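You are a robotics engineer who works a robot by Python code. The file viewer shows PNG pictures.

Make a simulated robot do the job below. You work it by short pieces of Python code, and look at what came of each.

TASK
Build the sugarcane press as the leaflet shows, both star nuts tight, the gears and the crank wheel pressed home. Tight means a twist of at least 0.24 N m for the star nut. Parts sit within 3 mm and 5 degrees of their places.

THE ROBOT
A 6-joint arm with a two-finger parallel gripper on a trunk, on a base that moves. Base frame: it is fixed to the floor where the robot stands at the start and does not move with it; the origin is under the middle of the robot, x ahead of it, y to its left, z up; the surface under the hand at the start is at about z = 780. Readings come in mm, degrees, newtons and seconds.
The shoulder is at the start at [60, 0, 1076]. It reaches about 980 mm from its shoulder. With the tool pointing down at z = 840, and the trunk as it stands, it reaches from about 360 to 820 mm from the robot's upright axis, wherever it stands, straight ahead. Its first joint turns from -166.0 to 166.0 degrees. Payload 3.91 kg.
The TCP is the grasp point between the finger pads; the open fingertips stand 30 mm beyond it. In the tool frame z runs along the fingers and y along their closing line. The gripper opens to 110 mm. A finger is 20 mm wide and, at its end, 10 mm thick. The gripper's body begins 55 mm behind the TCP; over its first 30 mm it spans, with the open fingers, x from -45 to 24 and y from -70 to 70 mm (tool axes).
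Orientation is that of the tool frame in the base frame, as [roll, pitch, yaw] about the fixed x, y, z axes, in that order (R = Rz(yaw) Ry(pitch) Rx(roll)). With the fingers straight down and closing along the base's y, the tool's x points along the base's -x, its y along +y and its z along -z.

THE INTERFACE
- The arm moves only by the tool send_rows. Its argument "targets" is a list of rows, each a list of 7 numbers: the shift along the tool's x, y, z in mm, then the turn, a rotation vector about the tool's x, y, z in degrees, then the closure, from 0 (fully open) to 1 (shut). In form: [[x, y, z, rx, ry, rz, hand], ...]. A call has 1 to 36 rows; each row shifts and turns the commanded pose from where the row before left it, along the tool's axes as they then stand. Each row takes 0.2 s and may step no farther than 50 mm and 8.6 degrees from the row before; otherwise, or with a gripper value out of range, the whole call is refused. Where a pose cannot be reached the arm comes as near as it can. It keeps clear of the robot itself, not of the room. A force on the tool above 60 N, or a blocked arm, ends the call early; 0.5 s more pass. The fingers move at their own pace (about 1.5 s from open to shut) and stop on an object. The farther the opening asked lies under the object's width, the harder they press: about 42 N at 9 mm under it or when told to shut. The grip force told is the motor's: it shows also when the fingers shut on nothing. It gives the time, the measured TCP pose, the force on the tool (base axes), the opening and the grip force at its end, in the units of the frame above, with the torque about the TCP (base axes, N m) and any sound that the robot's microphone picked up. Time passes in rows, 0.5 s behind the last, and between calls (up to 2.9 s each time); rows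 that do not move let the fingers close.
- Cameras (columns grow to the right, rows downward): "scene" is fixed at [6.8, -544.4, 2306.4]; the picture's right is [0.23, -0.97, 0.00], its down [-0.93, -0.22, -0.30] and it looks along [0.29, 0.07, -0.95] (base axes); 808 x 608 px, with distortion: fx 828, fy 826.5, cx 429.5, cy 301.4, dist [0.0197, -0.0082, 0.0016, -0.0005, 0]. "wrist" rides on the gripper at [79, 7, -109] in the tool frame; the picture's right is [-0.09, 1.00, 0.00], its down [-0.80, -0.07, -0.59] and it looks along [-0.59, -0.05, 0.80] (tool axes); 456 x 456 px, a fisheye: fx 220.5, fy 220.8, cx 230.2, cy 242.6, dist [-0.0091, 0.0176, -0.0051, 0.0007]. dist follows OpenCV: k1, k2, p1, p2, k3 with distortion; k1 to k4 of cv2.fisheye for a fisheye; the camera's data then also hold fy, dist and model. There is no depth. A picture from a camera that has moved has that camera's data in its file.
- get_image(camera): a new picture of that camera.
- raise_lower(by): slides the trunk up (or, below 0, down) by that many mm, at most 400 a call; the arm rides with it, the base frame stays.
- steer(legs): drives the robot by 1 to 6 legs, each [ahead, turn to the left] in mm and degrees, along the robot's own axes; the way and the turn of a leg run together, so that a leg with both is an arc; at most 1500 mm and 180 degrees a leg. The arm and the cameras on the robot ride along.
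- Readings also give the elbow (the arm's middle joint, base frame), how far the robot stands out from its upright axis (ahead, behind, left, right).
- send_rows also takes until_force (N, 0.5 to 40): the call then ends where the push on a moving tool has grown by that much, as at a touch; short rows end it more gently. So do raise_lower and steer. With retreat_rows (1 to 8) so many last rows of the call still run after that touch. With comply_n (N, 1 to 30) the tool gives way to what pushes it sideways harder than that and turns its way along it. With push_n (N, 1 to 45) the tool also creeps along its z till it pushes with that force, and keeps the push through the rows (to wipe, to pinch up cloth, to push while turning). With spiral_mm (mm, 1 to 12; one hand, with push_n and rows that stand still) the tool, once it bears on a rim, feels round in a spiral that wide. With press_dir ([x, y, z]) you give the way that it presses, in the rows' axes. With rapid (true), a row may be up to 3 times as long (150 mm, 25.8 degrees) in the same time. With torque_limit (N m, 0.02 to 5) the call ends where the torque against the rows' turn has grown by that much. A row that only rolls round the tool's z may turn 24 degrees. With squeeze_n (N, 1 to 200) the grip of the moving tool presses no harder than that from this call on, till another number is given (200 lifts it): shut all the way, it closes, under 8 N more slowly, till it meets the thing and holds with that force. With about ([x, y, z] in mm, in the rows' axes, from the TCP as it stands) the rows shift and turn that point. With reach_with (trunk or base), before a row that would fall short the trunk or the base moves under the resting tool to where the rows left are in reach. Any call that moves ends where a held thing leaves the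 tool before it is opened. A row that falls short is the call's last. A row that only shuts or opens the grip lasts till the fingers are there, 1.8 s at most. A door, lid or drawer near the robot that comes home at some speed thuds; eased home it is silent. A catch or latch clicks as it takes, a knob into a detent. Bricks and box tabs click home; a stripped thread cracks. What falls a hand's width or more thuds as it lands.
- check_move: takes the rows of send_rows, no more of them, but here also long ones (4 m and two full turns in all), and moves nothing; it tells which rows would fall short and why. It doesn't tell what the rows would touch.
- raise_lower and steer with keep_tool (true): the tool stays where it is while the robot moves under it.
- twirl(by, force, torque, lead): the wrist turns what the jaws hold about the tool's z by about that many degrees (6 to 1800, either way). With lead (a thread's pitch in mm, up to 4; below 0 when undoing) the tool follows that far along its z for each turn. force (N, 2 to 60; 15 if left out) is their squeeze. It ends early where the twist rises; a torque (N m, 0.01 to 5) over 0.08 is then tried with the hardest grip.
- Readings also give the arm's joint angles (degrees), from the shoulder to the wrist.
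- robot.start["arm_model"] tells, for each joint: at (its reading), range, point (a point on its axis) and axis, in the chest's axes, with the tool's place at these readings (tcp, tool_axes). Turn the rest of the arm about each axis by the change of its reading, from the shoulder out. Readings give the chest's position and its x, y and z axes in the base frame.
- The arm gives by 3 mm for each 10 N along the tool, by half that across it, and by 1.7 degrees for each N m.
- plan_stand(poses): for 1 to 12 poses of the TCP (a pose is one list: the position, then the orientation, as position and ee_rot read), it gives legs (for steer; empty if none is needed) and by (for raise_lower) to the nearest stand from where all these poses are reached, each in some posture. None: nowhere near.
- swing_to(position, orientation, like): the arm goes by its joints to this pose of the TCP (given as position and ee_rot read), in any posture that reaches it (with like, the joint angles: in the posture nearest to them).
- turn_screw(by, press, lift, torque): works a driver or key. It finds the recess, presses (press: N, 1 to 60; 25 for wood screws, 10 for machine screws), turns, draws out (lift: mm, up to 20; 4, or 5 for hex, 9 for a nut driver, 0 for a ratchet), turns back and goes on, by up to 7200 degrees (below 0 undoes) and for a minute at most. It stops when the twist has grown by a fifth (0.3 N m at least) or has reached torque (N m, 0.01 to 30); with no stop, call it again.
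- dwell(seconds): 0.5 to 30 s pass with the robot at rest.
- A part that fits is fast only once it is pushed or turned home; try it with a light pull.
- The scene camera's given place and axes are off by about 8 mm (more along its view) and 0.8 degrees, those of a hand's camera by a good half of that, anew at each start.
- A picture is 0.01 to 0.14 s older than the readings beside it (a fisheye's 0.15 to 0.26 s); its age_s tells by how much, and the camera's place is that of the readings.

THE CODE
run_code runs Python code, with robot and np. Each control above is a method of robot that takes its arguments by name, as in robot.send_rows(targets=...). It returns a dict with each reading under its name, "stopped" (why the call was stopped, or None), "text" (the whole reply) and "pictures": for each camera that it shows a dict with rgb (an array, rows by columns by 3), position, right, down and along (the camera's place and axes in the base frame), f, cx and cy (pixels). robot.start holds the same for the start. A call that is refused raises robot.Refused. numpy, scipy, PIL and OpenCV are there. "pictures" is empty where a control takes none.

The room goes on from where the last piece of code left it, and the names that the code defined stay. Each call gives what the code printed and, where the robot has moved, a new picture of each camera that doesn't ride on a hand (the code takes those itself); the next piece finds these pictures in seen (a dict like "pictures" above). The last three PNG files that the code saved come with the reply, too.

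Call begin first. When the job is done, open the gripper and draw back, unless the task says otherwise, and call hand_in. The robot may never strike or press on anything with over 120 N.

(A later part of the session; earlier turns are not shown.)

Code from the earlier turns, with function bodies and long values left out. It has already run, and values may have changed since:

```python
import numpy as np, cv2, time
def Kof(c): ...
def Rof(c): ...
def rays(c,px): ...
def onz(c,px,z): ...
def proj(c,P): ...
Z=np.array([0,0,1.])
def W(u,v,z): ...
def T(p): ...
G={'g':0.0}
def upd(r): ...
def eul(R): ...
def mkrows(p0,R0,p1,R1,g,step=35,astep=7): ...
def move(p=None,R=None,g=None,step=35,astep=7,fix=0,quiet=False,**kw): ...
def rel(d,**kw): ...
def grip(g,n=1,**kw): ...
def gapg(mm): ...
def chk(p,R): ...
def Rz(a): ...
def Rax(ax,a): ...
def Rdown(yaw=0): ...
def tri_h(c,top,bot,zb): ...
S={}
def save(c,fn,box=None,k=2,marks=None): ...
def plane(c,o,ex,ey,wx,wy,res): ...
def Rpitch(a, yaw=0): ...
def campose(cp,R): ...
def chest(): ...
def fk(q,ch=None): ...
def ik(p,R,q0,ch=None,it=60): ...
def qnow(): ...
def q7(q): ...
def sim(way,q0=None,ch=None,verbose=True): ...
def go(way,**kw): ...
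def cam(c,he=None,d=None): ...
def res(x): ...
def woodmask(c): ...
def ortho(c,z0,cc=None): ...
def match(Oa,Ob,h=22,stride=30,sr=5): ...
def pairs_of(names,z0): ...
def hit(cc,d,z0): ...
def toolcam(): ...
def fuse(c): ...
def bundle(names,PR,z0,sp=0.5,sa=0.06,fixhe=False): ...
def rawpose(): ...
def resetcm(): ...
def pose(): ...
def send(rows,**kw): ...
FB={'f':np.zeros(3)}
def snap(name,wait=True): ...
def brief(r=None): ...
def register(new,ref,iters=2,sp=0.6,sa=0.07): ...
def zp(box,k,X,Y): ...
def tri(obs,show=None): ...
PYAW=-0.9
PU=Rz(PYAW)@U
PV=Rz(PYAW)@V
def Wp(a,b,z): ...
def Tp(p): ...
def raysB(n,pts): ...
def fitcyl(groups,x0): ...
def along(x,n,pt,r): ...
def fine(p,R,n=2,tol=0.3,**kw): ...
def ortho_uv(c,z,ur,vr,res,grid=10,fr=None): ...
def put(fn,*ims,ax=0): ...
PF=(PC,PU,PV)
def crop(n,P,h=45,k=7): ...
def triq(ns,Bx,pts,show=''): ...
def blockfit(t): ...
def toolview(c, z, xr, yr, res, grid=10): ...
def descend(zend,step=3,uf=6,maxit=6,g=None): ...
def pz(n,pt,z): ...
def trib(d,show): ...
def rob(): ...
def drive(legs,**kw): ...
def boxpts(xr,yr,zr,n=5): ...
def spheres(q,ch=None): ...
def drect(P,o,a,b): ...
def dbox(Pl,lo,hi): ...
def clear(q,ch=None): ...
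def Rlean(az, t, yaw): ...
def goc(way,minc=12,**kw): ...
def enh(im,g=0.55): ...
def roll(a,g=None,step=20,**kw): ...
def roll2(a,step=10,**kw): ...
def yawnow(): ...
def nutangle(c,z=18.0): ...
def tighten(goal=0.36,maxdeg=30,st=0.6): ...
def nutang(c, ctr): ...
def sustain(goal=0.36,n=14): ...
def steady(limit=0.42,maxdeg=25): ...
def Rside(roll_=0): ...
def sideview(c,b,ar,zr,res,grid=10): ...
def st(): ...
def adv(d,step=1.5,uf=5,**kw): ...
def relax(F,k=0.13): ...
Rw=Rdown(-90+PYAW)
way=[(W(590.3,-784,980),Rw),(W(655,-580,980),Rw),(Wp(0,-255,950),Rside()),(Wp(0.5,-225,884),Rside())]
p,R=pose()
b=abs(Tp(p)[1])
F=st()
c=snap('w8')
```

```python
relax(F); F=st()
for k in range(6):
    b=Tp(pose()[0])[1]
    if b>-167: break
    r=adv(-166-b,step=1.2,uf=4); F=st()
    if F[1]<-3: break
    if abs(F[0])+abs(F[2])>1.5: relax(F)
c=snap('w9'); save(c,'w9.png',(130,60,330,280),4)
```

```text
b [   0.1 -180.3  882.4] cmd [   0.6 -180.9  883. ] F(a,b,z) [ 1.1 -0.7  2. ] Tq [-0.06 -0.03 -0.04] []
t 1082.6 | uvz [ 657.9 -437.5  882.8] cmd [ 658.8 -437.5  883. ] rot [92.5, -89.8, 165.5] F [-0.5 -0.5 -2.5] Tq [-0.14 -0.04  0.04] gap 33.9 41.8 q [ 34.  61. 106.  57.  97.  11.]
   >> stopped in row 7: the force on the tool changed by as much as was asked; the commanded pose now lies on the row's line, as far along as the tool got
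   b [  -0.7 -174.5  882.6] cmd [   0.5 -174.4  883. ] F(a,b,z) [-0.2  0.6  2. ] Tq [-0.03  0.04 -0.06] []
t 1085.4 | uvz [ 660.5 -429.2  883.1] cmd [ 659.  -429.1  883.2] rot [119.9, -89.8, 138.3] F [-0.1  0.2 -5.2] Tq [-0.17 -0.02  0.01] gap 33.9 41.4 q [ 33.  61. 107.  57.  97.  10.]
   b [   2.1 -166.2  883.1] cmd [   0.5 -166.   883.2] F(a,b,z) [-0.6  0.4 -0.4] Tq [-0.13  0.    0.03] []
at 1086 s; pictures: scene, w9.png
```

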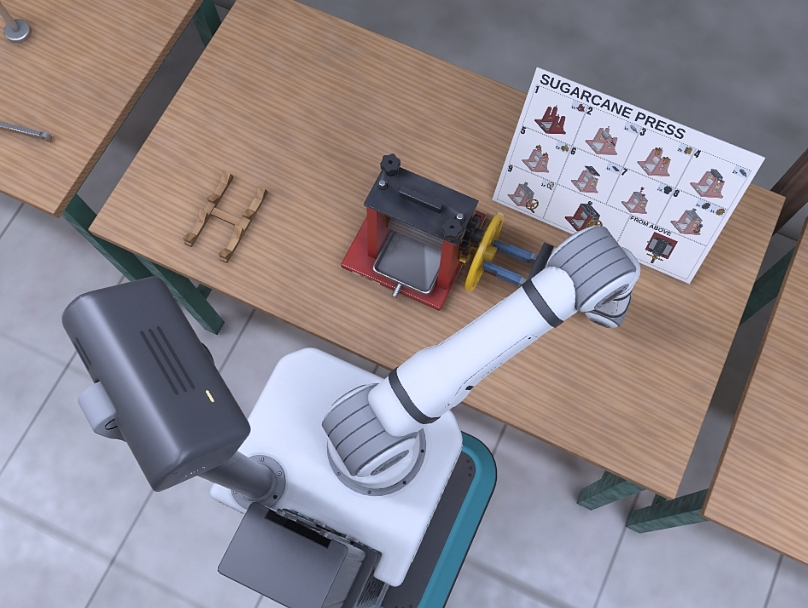

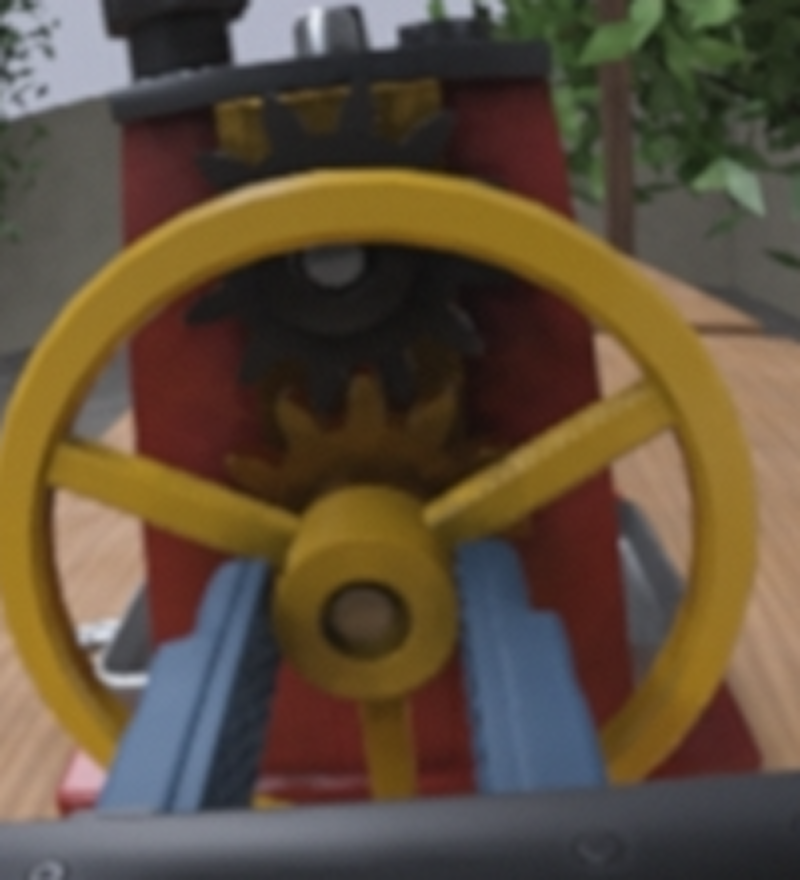

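```python
r=adv(4.5,step=0.7,uf=6); F=st()
if 'snap' not in r['text'] and F[1]>-4:
    r=adv(2.5,step=0.6,uf=6); F=st()
c=snap('w10'); save(c,'w10.png',(130,60,330,280),4)
```

```text
t 1088.7 | uvz [ 659.5 -425.6  884.1] cmd [ 659.1 -425.6  883.2] rot [83.3, -89.8, 174.4] F [ 2.2  1.6 -3.8] Tq [-0.18  0.02 -0.22] gap 33.9 42.0 q [ 33.  61. 107.  58.  96.  10.]
   >> heard: snap | stopped in row 7: the force on the tool changed by as much as was asked; the commanded pose now lies on the row's line, as far along as the tool got
   b [   0.9 -162.5  884.1] cmd [   0.5 -162.5  883.2] F(a,b,z) [2.3 1.1 1.1] Tq [-0.11 -0.   -0.03] []
at 1090 s; pictures: scene, w10.png
```

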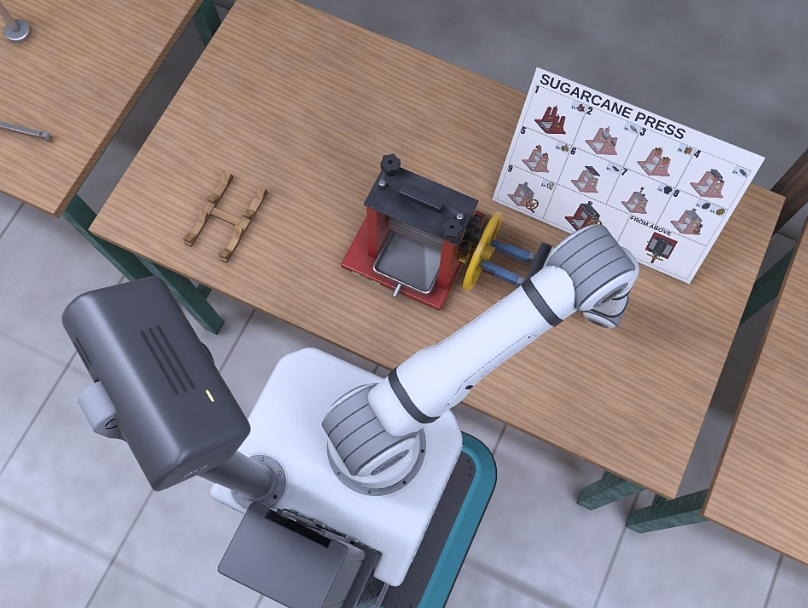

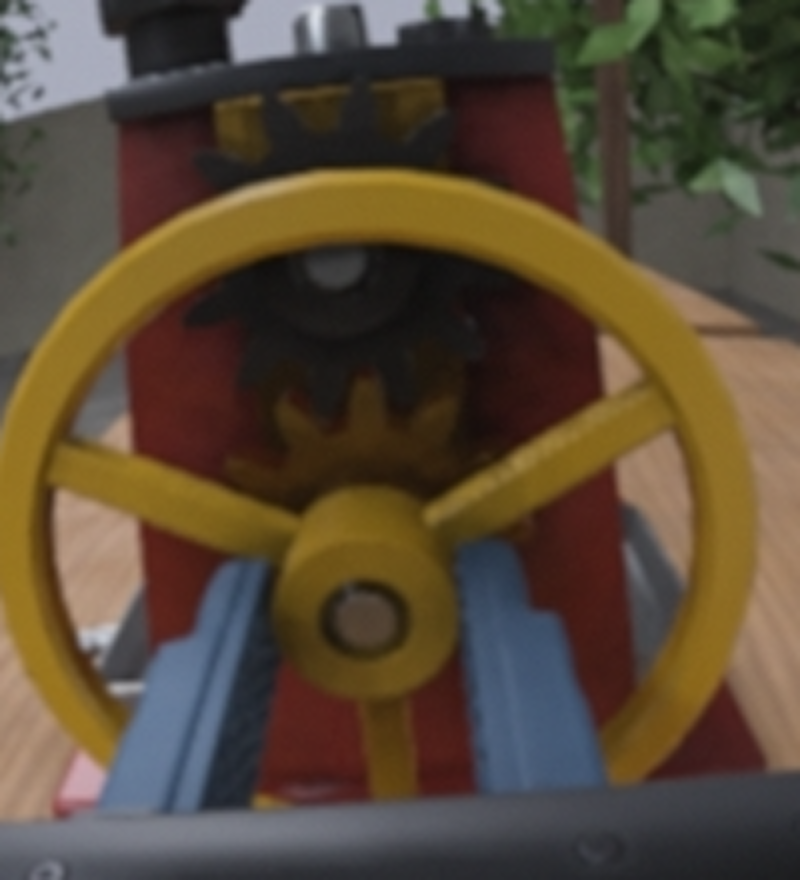

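```python
for d in (0.7,0.7,0.6,0.6,0.6):
    send([[0,0,d,0,0,0,G['g']]]); F=st()
    if F[1]<-5.5: break
print('pull')
for d in (-1.2,-0.8,-0.7,-0.6,-0.5,-0.5,-0.5):
    send([[0,0,d,0,0,0,G['g']]]); F=st()
    if F[1]>3.8: break
```

```text
b [   0.7 -162.5  884.1] cmd [   0.5 -162.1  883.3] F(a,b,z) [ 2.3 -0.5  1.2] Tq [-0.05 -0.01 -0.1 ] []
   b [   0.8 -162.5  884.1] cmd [   0.6 -161.6  883.4] F(a,b,z) [-0.  -1.9 -4.3] Tq [-0.1 -0.  -0.1] []
   b [   0.9 -162.5  884.1] cmd [   0.6 -161.3  883.5] F(a,b,z) [ 0.  -2.1 -0.2] Tq [-0.11  0.04 -0.22] []
   b [   0.9 -162.5  884.1] cmd [   0.6 -160.9  883.5] F(a,b,z) [ 1.  -4.2  0.2] Tq [-0.09  0.01 -0.17] []
   b [   0.9 -162.5  884.1] cmd [   0.6 -160.5  883.5] F(a,b,z) [ 1.  -4.2 -0.2] Tq [-0.05  0.02 -0.28] []
pull
   b [   0.9 -162.5  884.1] cmd [   0.6 -161.6  883.6] F(a,b,z) [ 0.9 -4.3  0.1] Tq [-0.1  -0.01 -0.29] []
   b [   0.8 -162.5  884.1] cmd [   0.7 -162.4  883.6] F(a,b,z) [ 3.  -1.2  0.3] Tq [-0.09 -0.05 -0.12] []
   b [   1.3 -162.5  884.1] cmd [   0.7 -163.1  883.7] F(a,b,z) [-0.2  0.2 -4.2] Tq [-0.12 -0.   -0.06] []
   b [   1.3 -162.5  884.1] cmd [   0.7 -163.6  883.8] F(a,b,z) [ 0.7  2.2 -5. ] Tq [-0.13  0.02 -0.1 ] []
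   b [   1.3 -162.5  884.1] cmd [   0.8 -164.   883.8] F(a,b,z) [-0.3  2.9 -5. ] Tq [-0.16  0.01 -0.1 ] []
   b [   1.3 -162.5  884.1] cmd [   0.8 -164.4  883.9] F(a,b,z) [ 0.2  3.3 -4.6] Tq [-0.15  0.01 -0.05] []
   b [   0.9 -164.1  881.8] cmd [   0.8 -164.9  883.9] F(a,b,z) [-1.1  3.9 -4.6] Tq [-0.14 -0.03 -0.05] []
at 1099 s; pictures: scene
```

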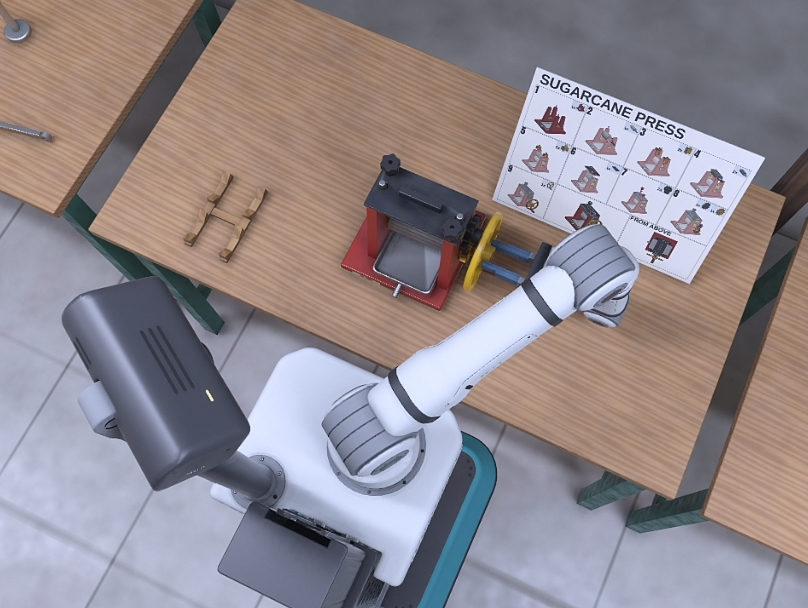

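```python
send([[0,0,1.6,0,0,0,G['g']]]); F=st()
c=snap('w11')
def crop(c,box,k): 
    x0,y0,x1,y1=box; return cv2.resize(c['rgb'][y0:y1,x0:x1],None,fx=k,fy=k,interpolation=cv2.INTER_CUBIC)
put('w11.png',enh(crop(S['w10'],(150,60,290,250),4),0.65),enh(crop(S['w11'],(150,60,290,250),4),0.65),ax=1)
def shift(a,b,box):
    x0,y0,x1,y1=box
    A_=cv2.cvtColor(a['rgb'][y0:y1,x0:x1],cv2.COLOR_RGB2GRAY).astype(np.float32); B_=cv2.cvtColor(b['rgb'][y0:y1,x0:x1],cv2.COLOR_RGB2GRAY).astype(np.float32)
    M=np.eye(2,3,dtype=np.float32); cc,M=cv2.findTransformECC(A_,B_,M,cv2.MOTION_TRANSLATION,(3,200,1e-6),None,3); return M[:,2].round(2),round(cc,3)
for n,box in dict(tip=(208,202,234,228),upper=(198,118,230,140),plateL=(150,72,175,98),plateR=(255,62,280,88),brass=(205,148,240,175)).items(): print(n,shift(S['w10'],S['w11'],box))
```

```text
b [   0.9 -164.1  881.8] cmd [   0.8 -163.4  883.8] F(a,b,z) [1.9 1.  0.5] Tq [-0.15 -0.02  0.03] []
tip (array([-0.03,  0.07], dtype=float32), 0.994)
upper (array([-0.29, -0.03], dtype=float32), 0.99)
plateL (array([-0.11, -0.09], dtype=float32), 0.996)
plateR (array([ 0.04, -0.12], dtype=float32), 0.971)
brass (array([-0.12,  0.1 ], dtype=float32), 0.988)
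at 1101 s; pictures: scene, w11.png
```

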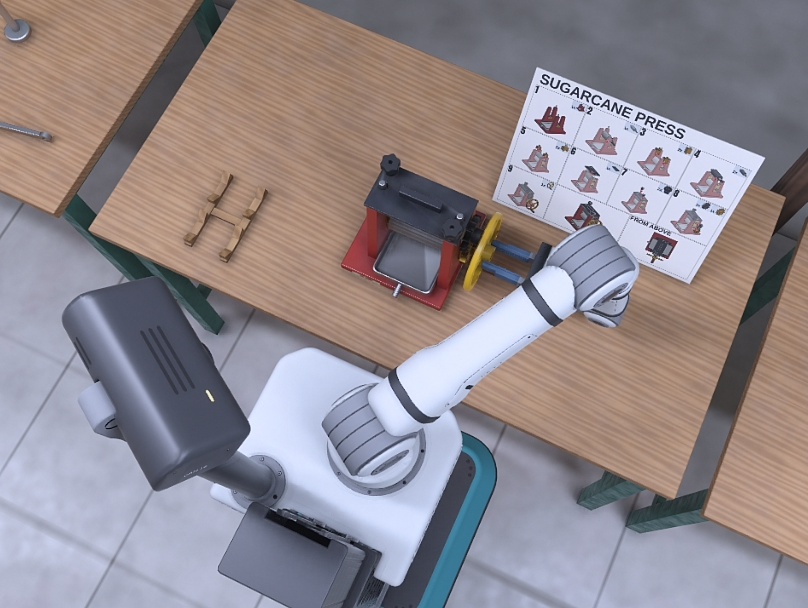

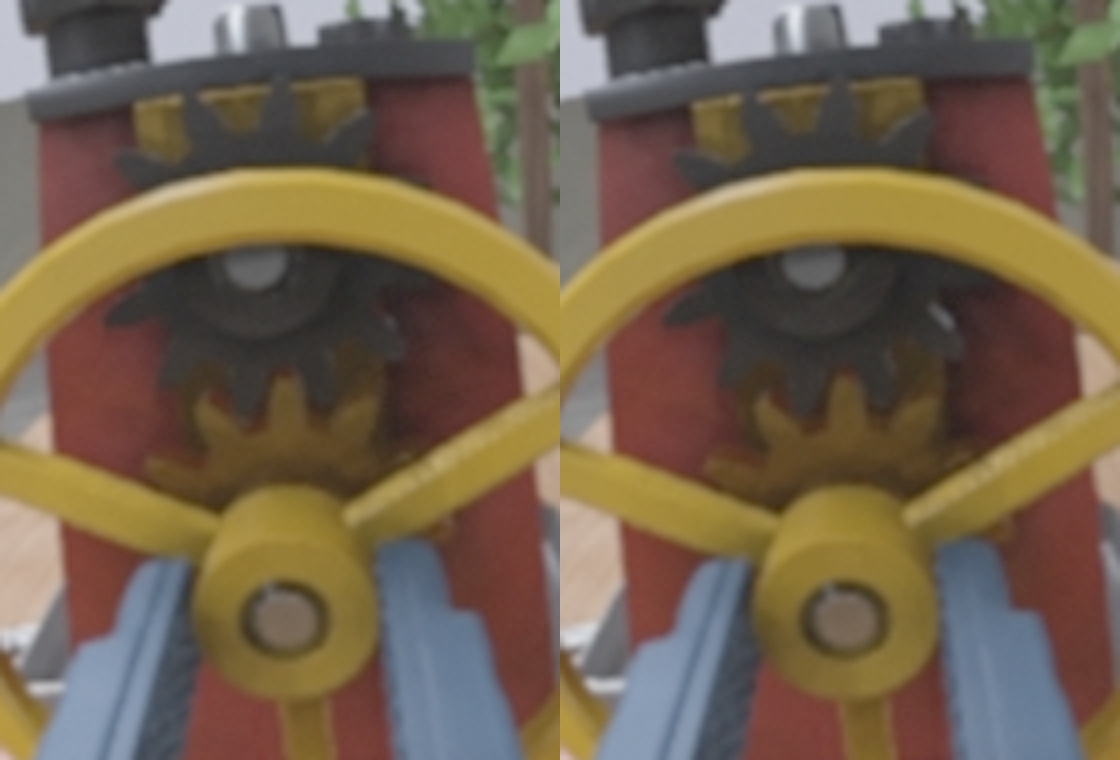

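```python
send([[0,0,0.4,0,0,0,G['g']]]); F=st()
grip(gapg(52)); FB['f']=np.zeros(3); resetcm(); st()
r=adv(-24,step=4,uf=5); st()
r=adv(-70,step=14,uf=6); st()
c=snap('x1'); save(c,'x1.png',None,2)
```

```text
b [   0.6 -164.1  881.8] cmd [   0.8 -163.   883.6] F(a,b,z) [ 2.4 -0.6  1.2] Tq [-0.12 -0.05 -0.04] []
t 1102.3 | uvz [ 658.1 -425.4  883.6] cmd [ 659.3 -426.1  883.6] rot [106.0, -89.8, 151.9] F [ 0.8 -0.3 -1.1] Tq [0.   0.   0.01] gap 51.5 0.1 q [ 33.  61. 107.  58.  96.  10.]
   b [  -0.2 -162.3  883.5] cmd [  -0.4 -162.4  883.6] F(a,b,z) [-0.3  0.3 -0.1] Tq [0.01 0.05 0.02] []
t 1104.4 | uvz [ 659.6 -450.1  883.8] cmd [ 658.7 -449.8  883.7] rot [109.2, -89.9, 148.7] F [0.6 0.7 0.2] Tq [-0.01 -0.    0.  ] gap 51.5 0.2 q [ 35.  62. 104.  56.  98.  11.]
   b [   1.5 -186.8  883.7] cmd [   0.6 -186.7  883.7] F(a,b,z) [-0.3 -0.1  0.1] Tq [ 0.01 -0.03  0.03] []
t 1108.2 | uvz [ 659.  -521.9  884.8] cmd [ 658.4 -520.6  884.2] rot [108.4, -89.8, 149.4] F [ 0.5 -0.2 -0.1] Tq [-0.01 -0.01 -0.01] gap 51.5 0.1 q [ 41.  64.  96.  51. 103.  15.]
   b [   2.2 -258.4  884.7] cmd [   1.3 -257.5  884.2] F(a,b,z) [ 0.5 -0.1 -0. ] Tq [ 0.03 -0.    0.  ] []
at 1109 s; pictures: scene, x1.png
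```

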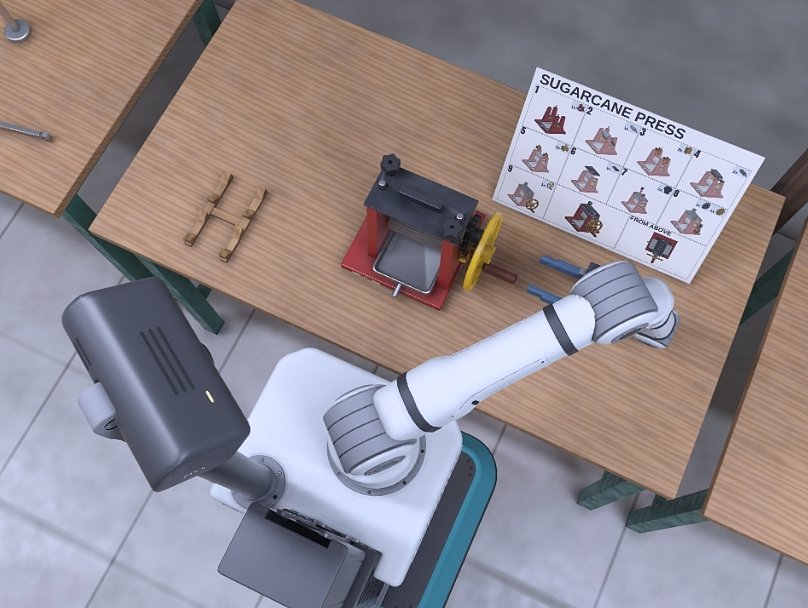

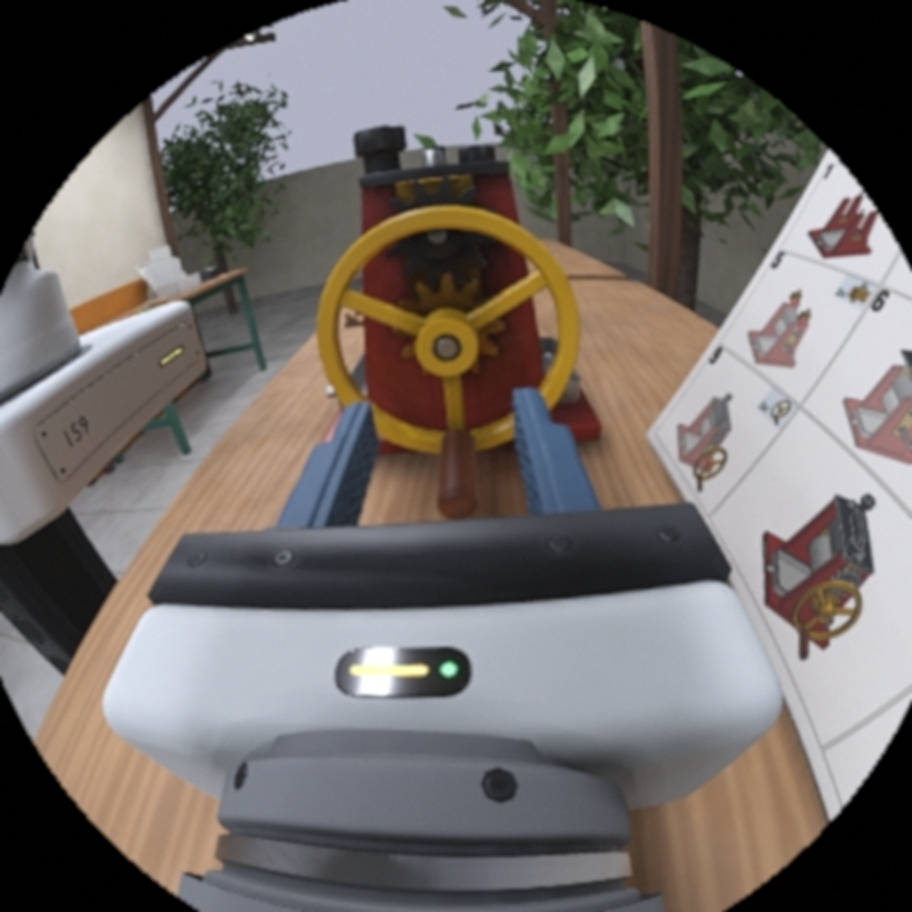

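```python
way=[(Wp(0,-262,960),Rside()),(Wp(0,-250,1000),Rw),(Wp(-7,-190,1000),Rw)]
goc(way)
c=snap('x2'); save(c,'x2.png',None,2)
put('x2b.png',enh(ortho_uv(c,945,(-90,90),(-170,-30),0.2,fr=PF),0.6))
```

```text
clearance {'leaf': 93, 'stove': 246, 'press': 88, 'table': 61}
t 1110.3 | uvz [ 658.5 -523.4  956.9] cmd [ 657.5 -524.5  959. ] rot [-23.9, -89.9, -78.9] F [0.6 0.  0.1] Tq [ 0.    0.03 -0.01] gap 51.5 0.2 q [ 42.  55. 100.  52. 106.  19.]
t 1113.4 | uvz [ 655.5 -513.   999.3] cmd [ 656.1 -513.   999.5] rot [179.9, 0.0, 77.4] F [0.6 0.2 0.3] Tq [-0.01  0.02  0.01] gap 51.5 0.0 q [ 20.  16. 121.   0.  43.  71.]
t 1114.2 | uvz [ 649.5 -452.  1001.4] cmd [ 650.4 -452.6 1000.6] rot [179.9, -0.1, 77.9] F [ 0.1  0.  -0.3] Tq [ 0.01  0.   -0.02] gap 51.5 0.0 q [ 12.  13. 125.   0.  42.  78.]
at 1115 s; pictures: scene, x2.png, x2b.png
```

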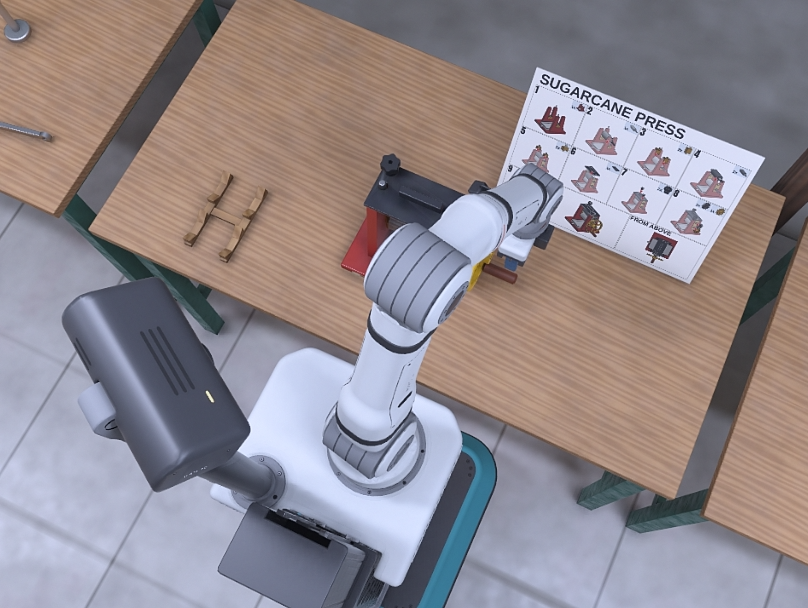

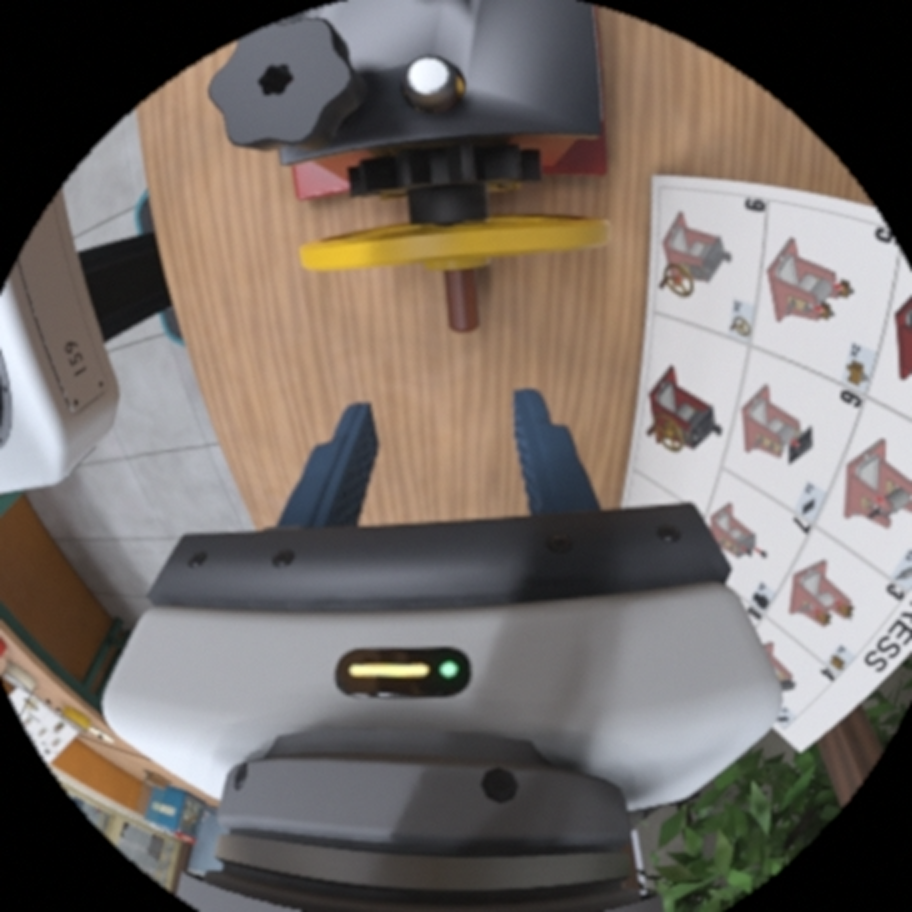

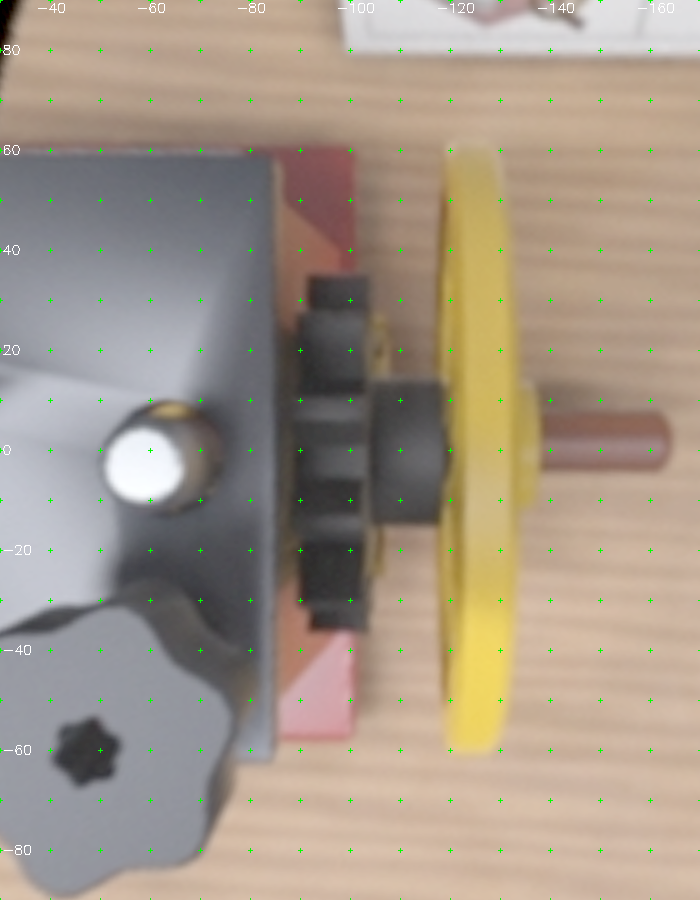

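```python
R0_=Rdown(PYAW)
print(R0_.round(2), PU.round(2))
for tilt in (20,30,40):
    Rf=Rax(PV,-tilt)@R0_
    print(tilt, 'toolz',T(Rf[:,2]).round(2))
    for a,z in ((-110,1000),(-100,980),(-80,1040)):
        way=[(Wp(-7,-200,1080),Rw),(Wp(-60,-150,1090),R0_),(Wp(-90,0,1090),Rf),(Wp(a,0,z),Rf)]
        print(a,z,sim(way,verbose=False))
```

```text
[[-0.98  0.21  0.  ]
 [ 0.21  0.98  0.  ]
 [ 0.    0.   -1.  ]] [ 0.98 -0.21  0.  ]
20 toolz [ 0.34 -0.01 -0.94]
-110 1000 (False, array([-25.44,  -4.04, 149.74, -28.46,  18.23,  51.75]))
-100 980 (False, array([-24.47,   0.55, 149.65, -36.07,  14.15,  58.82]))
-80 1040 (True, array([-22.72,  -5.93, 142.86, -18.08,  25.67,  38.3 ]))
30 toolz [ 0.5  -0.01 -0.87]
-110 1000 (False, array([-29.12,  -5.37, 154.86, -75.23,  14.78, 100.91]))
-100 980 (False, array([-27.89,  -0.21, 154.77, -96.15,  13.81, 121.36]))
-80 1040 (False, array([-25.68,  -8.21, 148.2 , -45.95,  17.83,  67.55]))
40 toolz [ 0.64 -0.01 -0.77]
-110 1000 (False, array([ -33.36,   -4.52,  159.72, -114.56,   23.15,  143.59]))
-100 980 (False, array([ -31.8 ,    1.36,  159.54, -127.49,   25.61,  156.18]))
-80 1040 (False, array([-29.03,  -8.87, 153.38, -91.97,  18.45, 115.49]))
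at 1115 s; pictures: none, as the robot has not moved
```

```python
goc([(Wp(-7,-200,1085),Rw),(Wp(-50,-150,1095),R0_)])
drive([[-170,0]])
print(rob()); 
Rf=Rax(PV,-35)@R0_
p,R=pose(); print(Tp(p))
way=[(Wp(-150,0,1060),Rf),(Wp(-125,0,985),Rf)]
sim(way)
```

```text
clearance {'leaf': 200, 'stove': 509, 'press': 60, 'table': 207}
t 1115.8 | uvz [ 650.4 -465.6 1084.3] cmd [ 650.8 -463.9 1084.8] rot [-179.9, 0.0, 78.0] F [-1.1  0.2  0.6] Tq [-0.03  0.   -0.02] gap 51.5 0.1 q [ 14.   7. 118.  -0.  56.  77.]
t 1118.9 | uvz [ 611.8 -413.3 1097.1] cmd [ 610.8 -413.  1096.4] rot [-179.6, -0.3, 167.6] F [ 0.5 -0.2 -0.3] Tq [-0.01 -0.01 -0.02] gap 51.5 0.1 q [  7.  -1. 125.  -0.  56.  -6.]
t 1120.6 | uvz [ 436.7 -411.9 1096.6] cmd [ 436.7 -411.9 1096.6] rot [-179.9, 0.0, 167.4] F [ 0.5  0.4 -0.6] Tq [ 0.01  0.05 -0.01] gap 51.5 0.1 q [  7.  -1. 125.  -0.  56.  -6.]
robot u,v [  22. -364. 1075.] heading -0.3
robot u,v [  22. -364. 1075.] heading -0.3
(array([  21.8 , -363.96, 1075.3 ]), -0.3000000000000007)
[-222.05 -152.31 1096.6 ]
[ 511.12 -260.74 1060.  ] q [-19.   2. 135. -50.  14.  66.] min|q5| 14.0 err 0.0 
[ 536.12 -261.14  985.  ] q [ -18.   14.  136. -108.   11.  124.] min|q5| 11.0 err 0.0
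at 1121 s; pictures: scene
```

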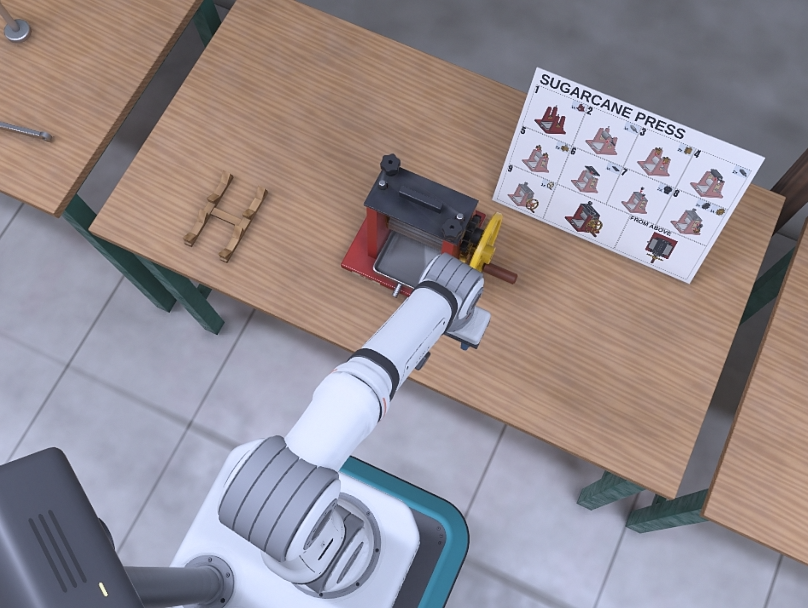

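```python
Rf=Rax(PV,-28)@R0_
way=[(Wp(-150,-7,1060),Rf),(Wp(-125,-7,975),Rf)]
sim(way)
G['g']=0.0
goc(way,step=20,astep=4)
c=snap('x3'); save(c,'x3.png',None,2)
def frontview(c,a,br,zr,res,grid=10):
    im=plane(c,Wp(a,0,0),-PV,-Z,(-br[1],-br[0]),(-zr[1],-zr[0]),res).copy()
    for z in range(int(np.ceil(zr[0]/grid))*grid,int(zr[1])+1,grid):
        for b in range(int(np.ceil(br[0]/grid))*grid,int(br[1])+1,grid):
            cv2.drawMarker(im,(int(round((br[1]-b)/res)),int(round((zr[1]-z)/res))),(0,255,0),cv2.MARKER_CROSS,3,1)
        if z%20==0: cv2.putText(im,str(z),(2,int((zr[1]-z)/res)+4),0,0.4,(255,255,255),1)
    for b in range(int(np.ceil(br[0]/grid))*grid,int(br[1])+1,grid):
        if b%20==0: cv2.putText(im,str(b),(int((br[1]-b)/res)-10,12),0,0.4,(255,255,255),1)
    return im
put('x3b.png',enh(frontview(c,-12,(-160,125),(830,1010),0.25),0.6))
```

```text
[ 511.01 -267.74 1060.  ] q [-17.   3. 132. -24.  20.  38.] min|q5| 20.0 err 0.0 
[ 536.01 -268.14  975.  ] q [-16.  16. 133. -58.   9.  72.] min|q5| 9.0 err 0.0 
clearance {'leaf': 307, 'stove': 609, 'press': 42, 'table': 164}
t 1122.9 | uvz [ 512.9 -266.5 1060.8] cmd [ 512.2 -267.  1060.5] rot [-179.8, 27.8, 167.5] F [-0.7 -0.9  1.1] Tq [ 0.   -0.01  0.01] gap 109.8 0.2 q [-17.   3. 131. -24.  21.  38.]
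t 1124.4 | uvz [ 534.1 -269.3  975. ] cmd [ 535.2 -268.7  975. ] rot [179.9, 28.3, 167.9] F [-0.3 -0.2  0.4] Tq [-0.01 -0.02  0.01] gap 109.8 0.1 q [-15.  16. 133. -61.   8.  74.]
at 1125 s; pictures: scene, x3.png, x3b.png
```

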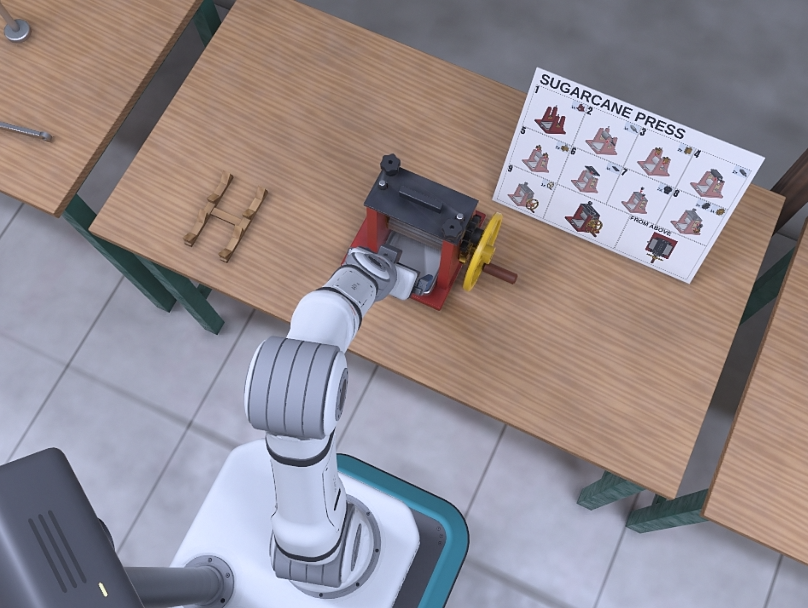

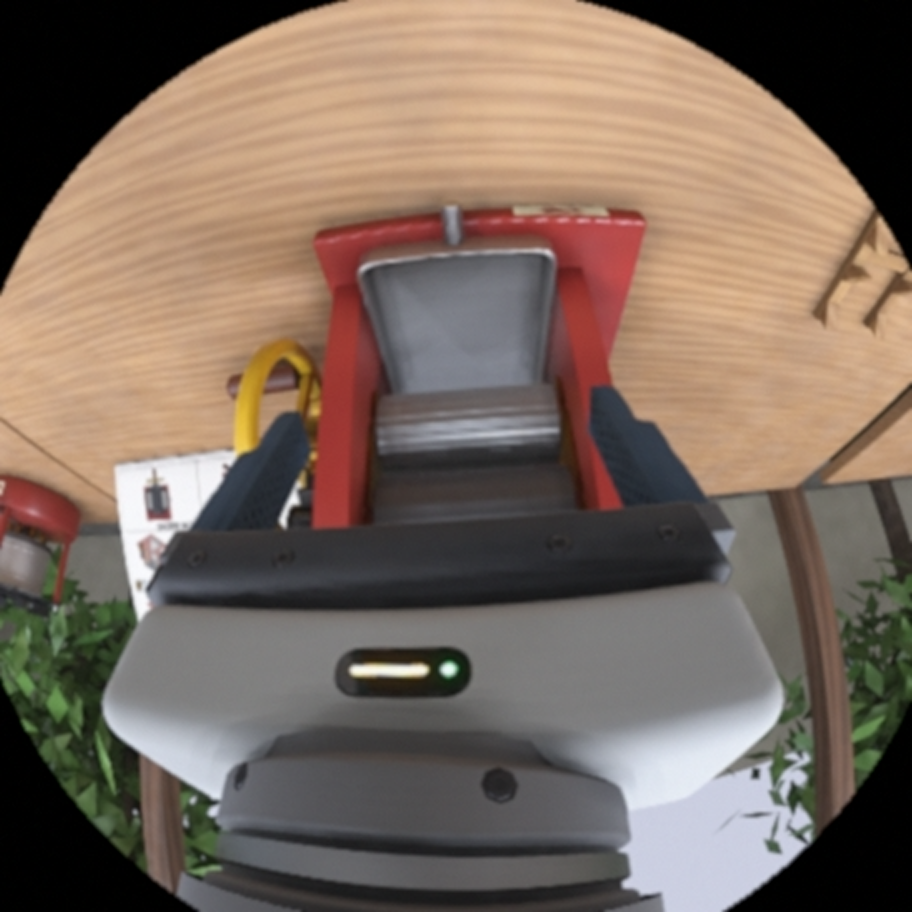

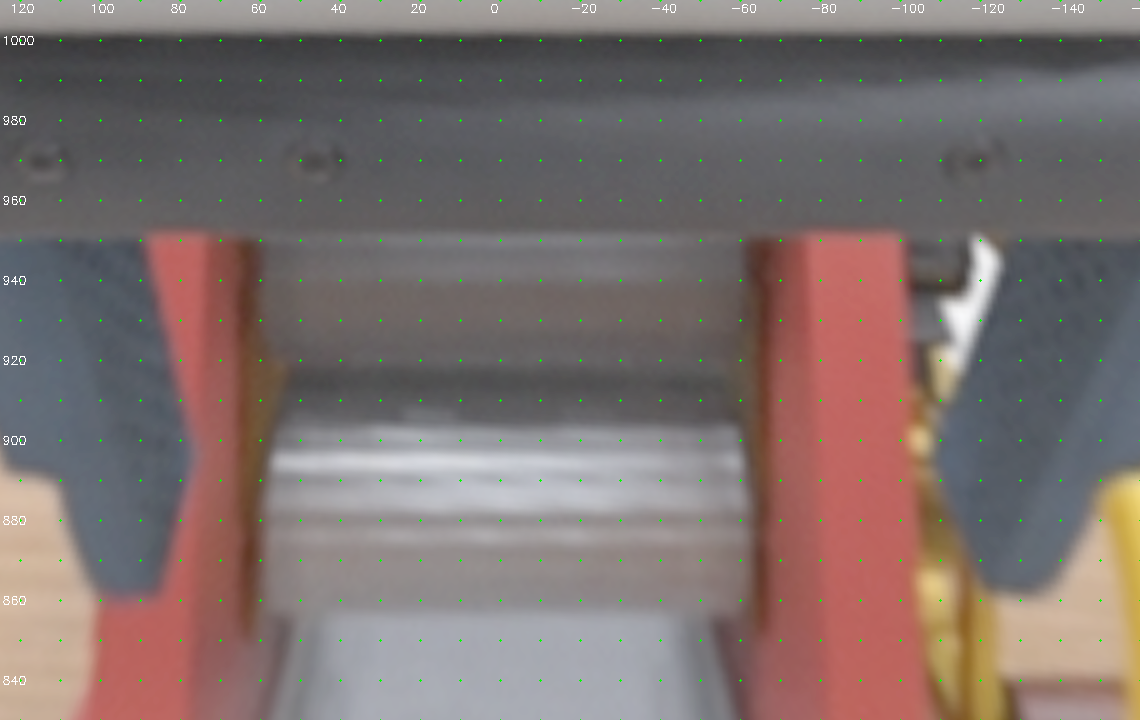

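```python
goc([(Wp(-160,-7,1090),Rf)],step=20,astep=4)
c=snap('x4'); 
im=cv2.resize(c['rgb'][::-1,::-1].copy(),None,fx=2,fy=2,interpolation=cv2.INTER_CUBIC); put('x4.png',im)
goc([(Wp(-240,-100,1100),R0_)],step=20,astep=4)
r=upd(robot.dwell(seconds=3)); brief(r)
now=robot.get_image(camera='scene')['pictures']['scene']['rgb']; s0=robot.start['pictures']['scene']['rgb']
put('cmp.png',s0,now,ax=1)
```

```text
clearance {'leaf': 320, 'stove': 704, 'press': 48, 'table': 180}
t 1126.6 | uvz [ 500.7 -266.8 1090. ] cmd [ 500.9 -267.3 1090. ] rot [-179.8, 27.9, 167.6] F [ 0.1 -0.3  0.3] Tq [-0.    0.01 -0.03] gap 109.8 0.1 q [-18.  -1. 131. -20.  25.  34.]
clearance {'leaf': 403, 'stove': 653, 'press': 108, 'table': 280}
t 1129.2 | uvz [ 417.8 -356.6 1100.1] cmd [ 418.7 -358.1 1100. ] rot [179.7, 0.3, 167.7] F [ 0.3  0.3 -0.4] Tq [ 0.   -0.01 -0.03] gap 109.8 0.0 q [ -1.  -4. 128.   0.  56.   2.]
t 1132.2 | uvz [ 417.9 -356.3 1100.1] cmd [ 418.7 -358.1 1100. ] rot [179.8, 0.3, 167.7] F [ 0.  -0.1  0.1] Tq [-0.01 -0.    0.01] gap 109.8 0.1 q [ -2.  -4. 128.   0.  56.   2.]
at 1132 s; pictures: scene, x4.png, cmp.png
```

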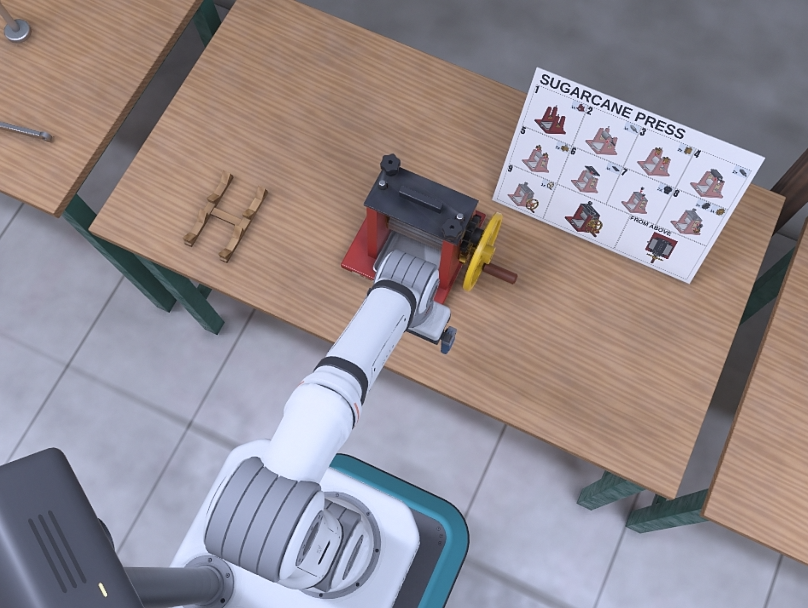

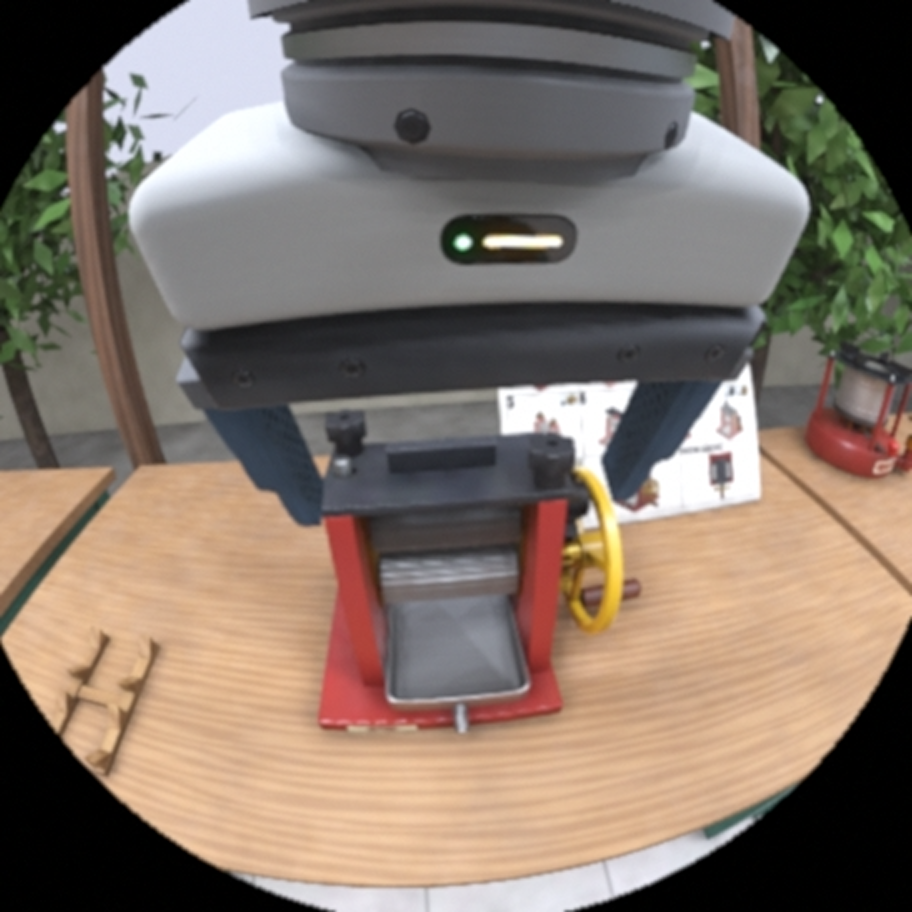

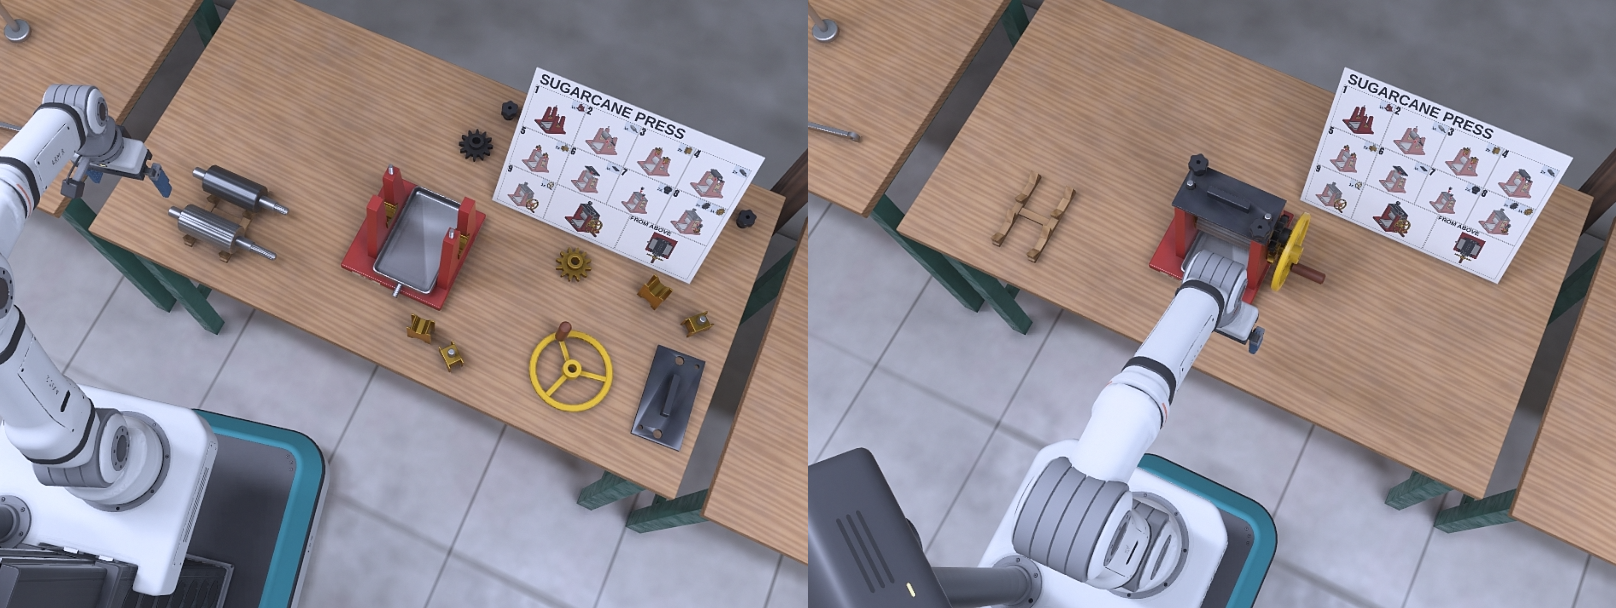

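Request:
hand_in()

```text
Handed in.
```

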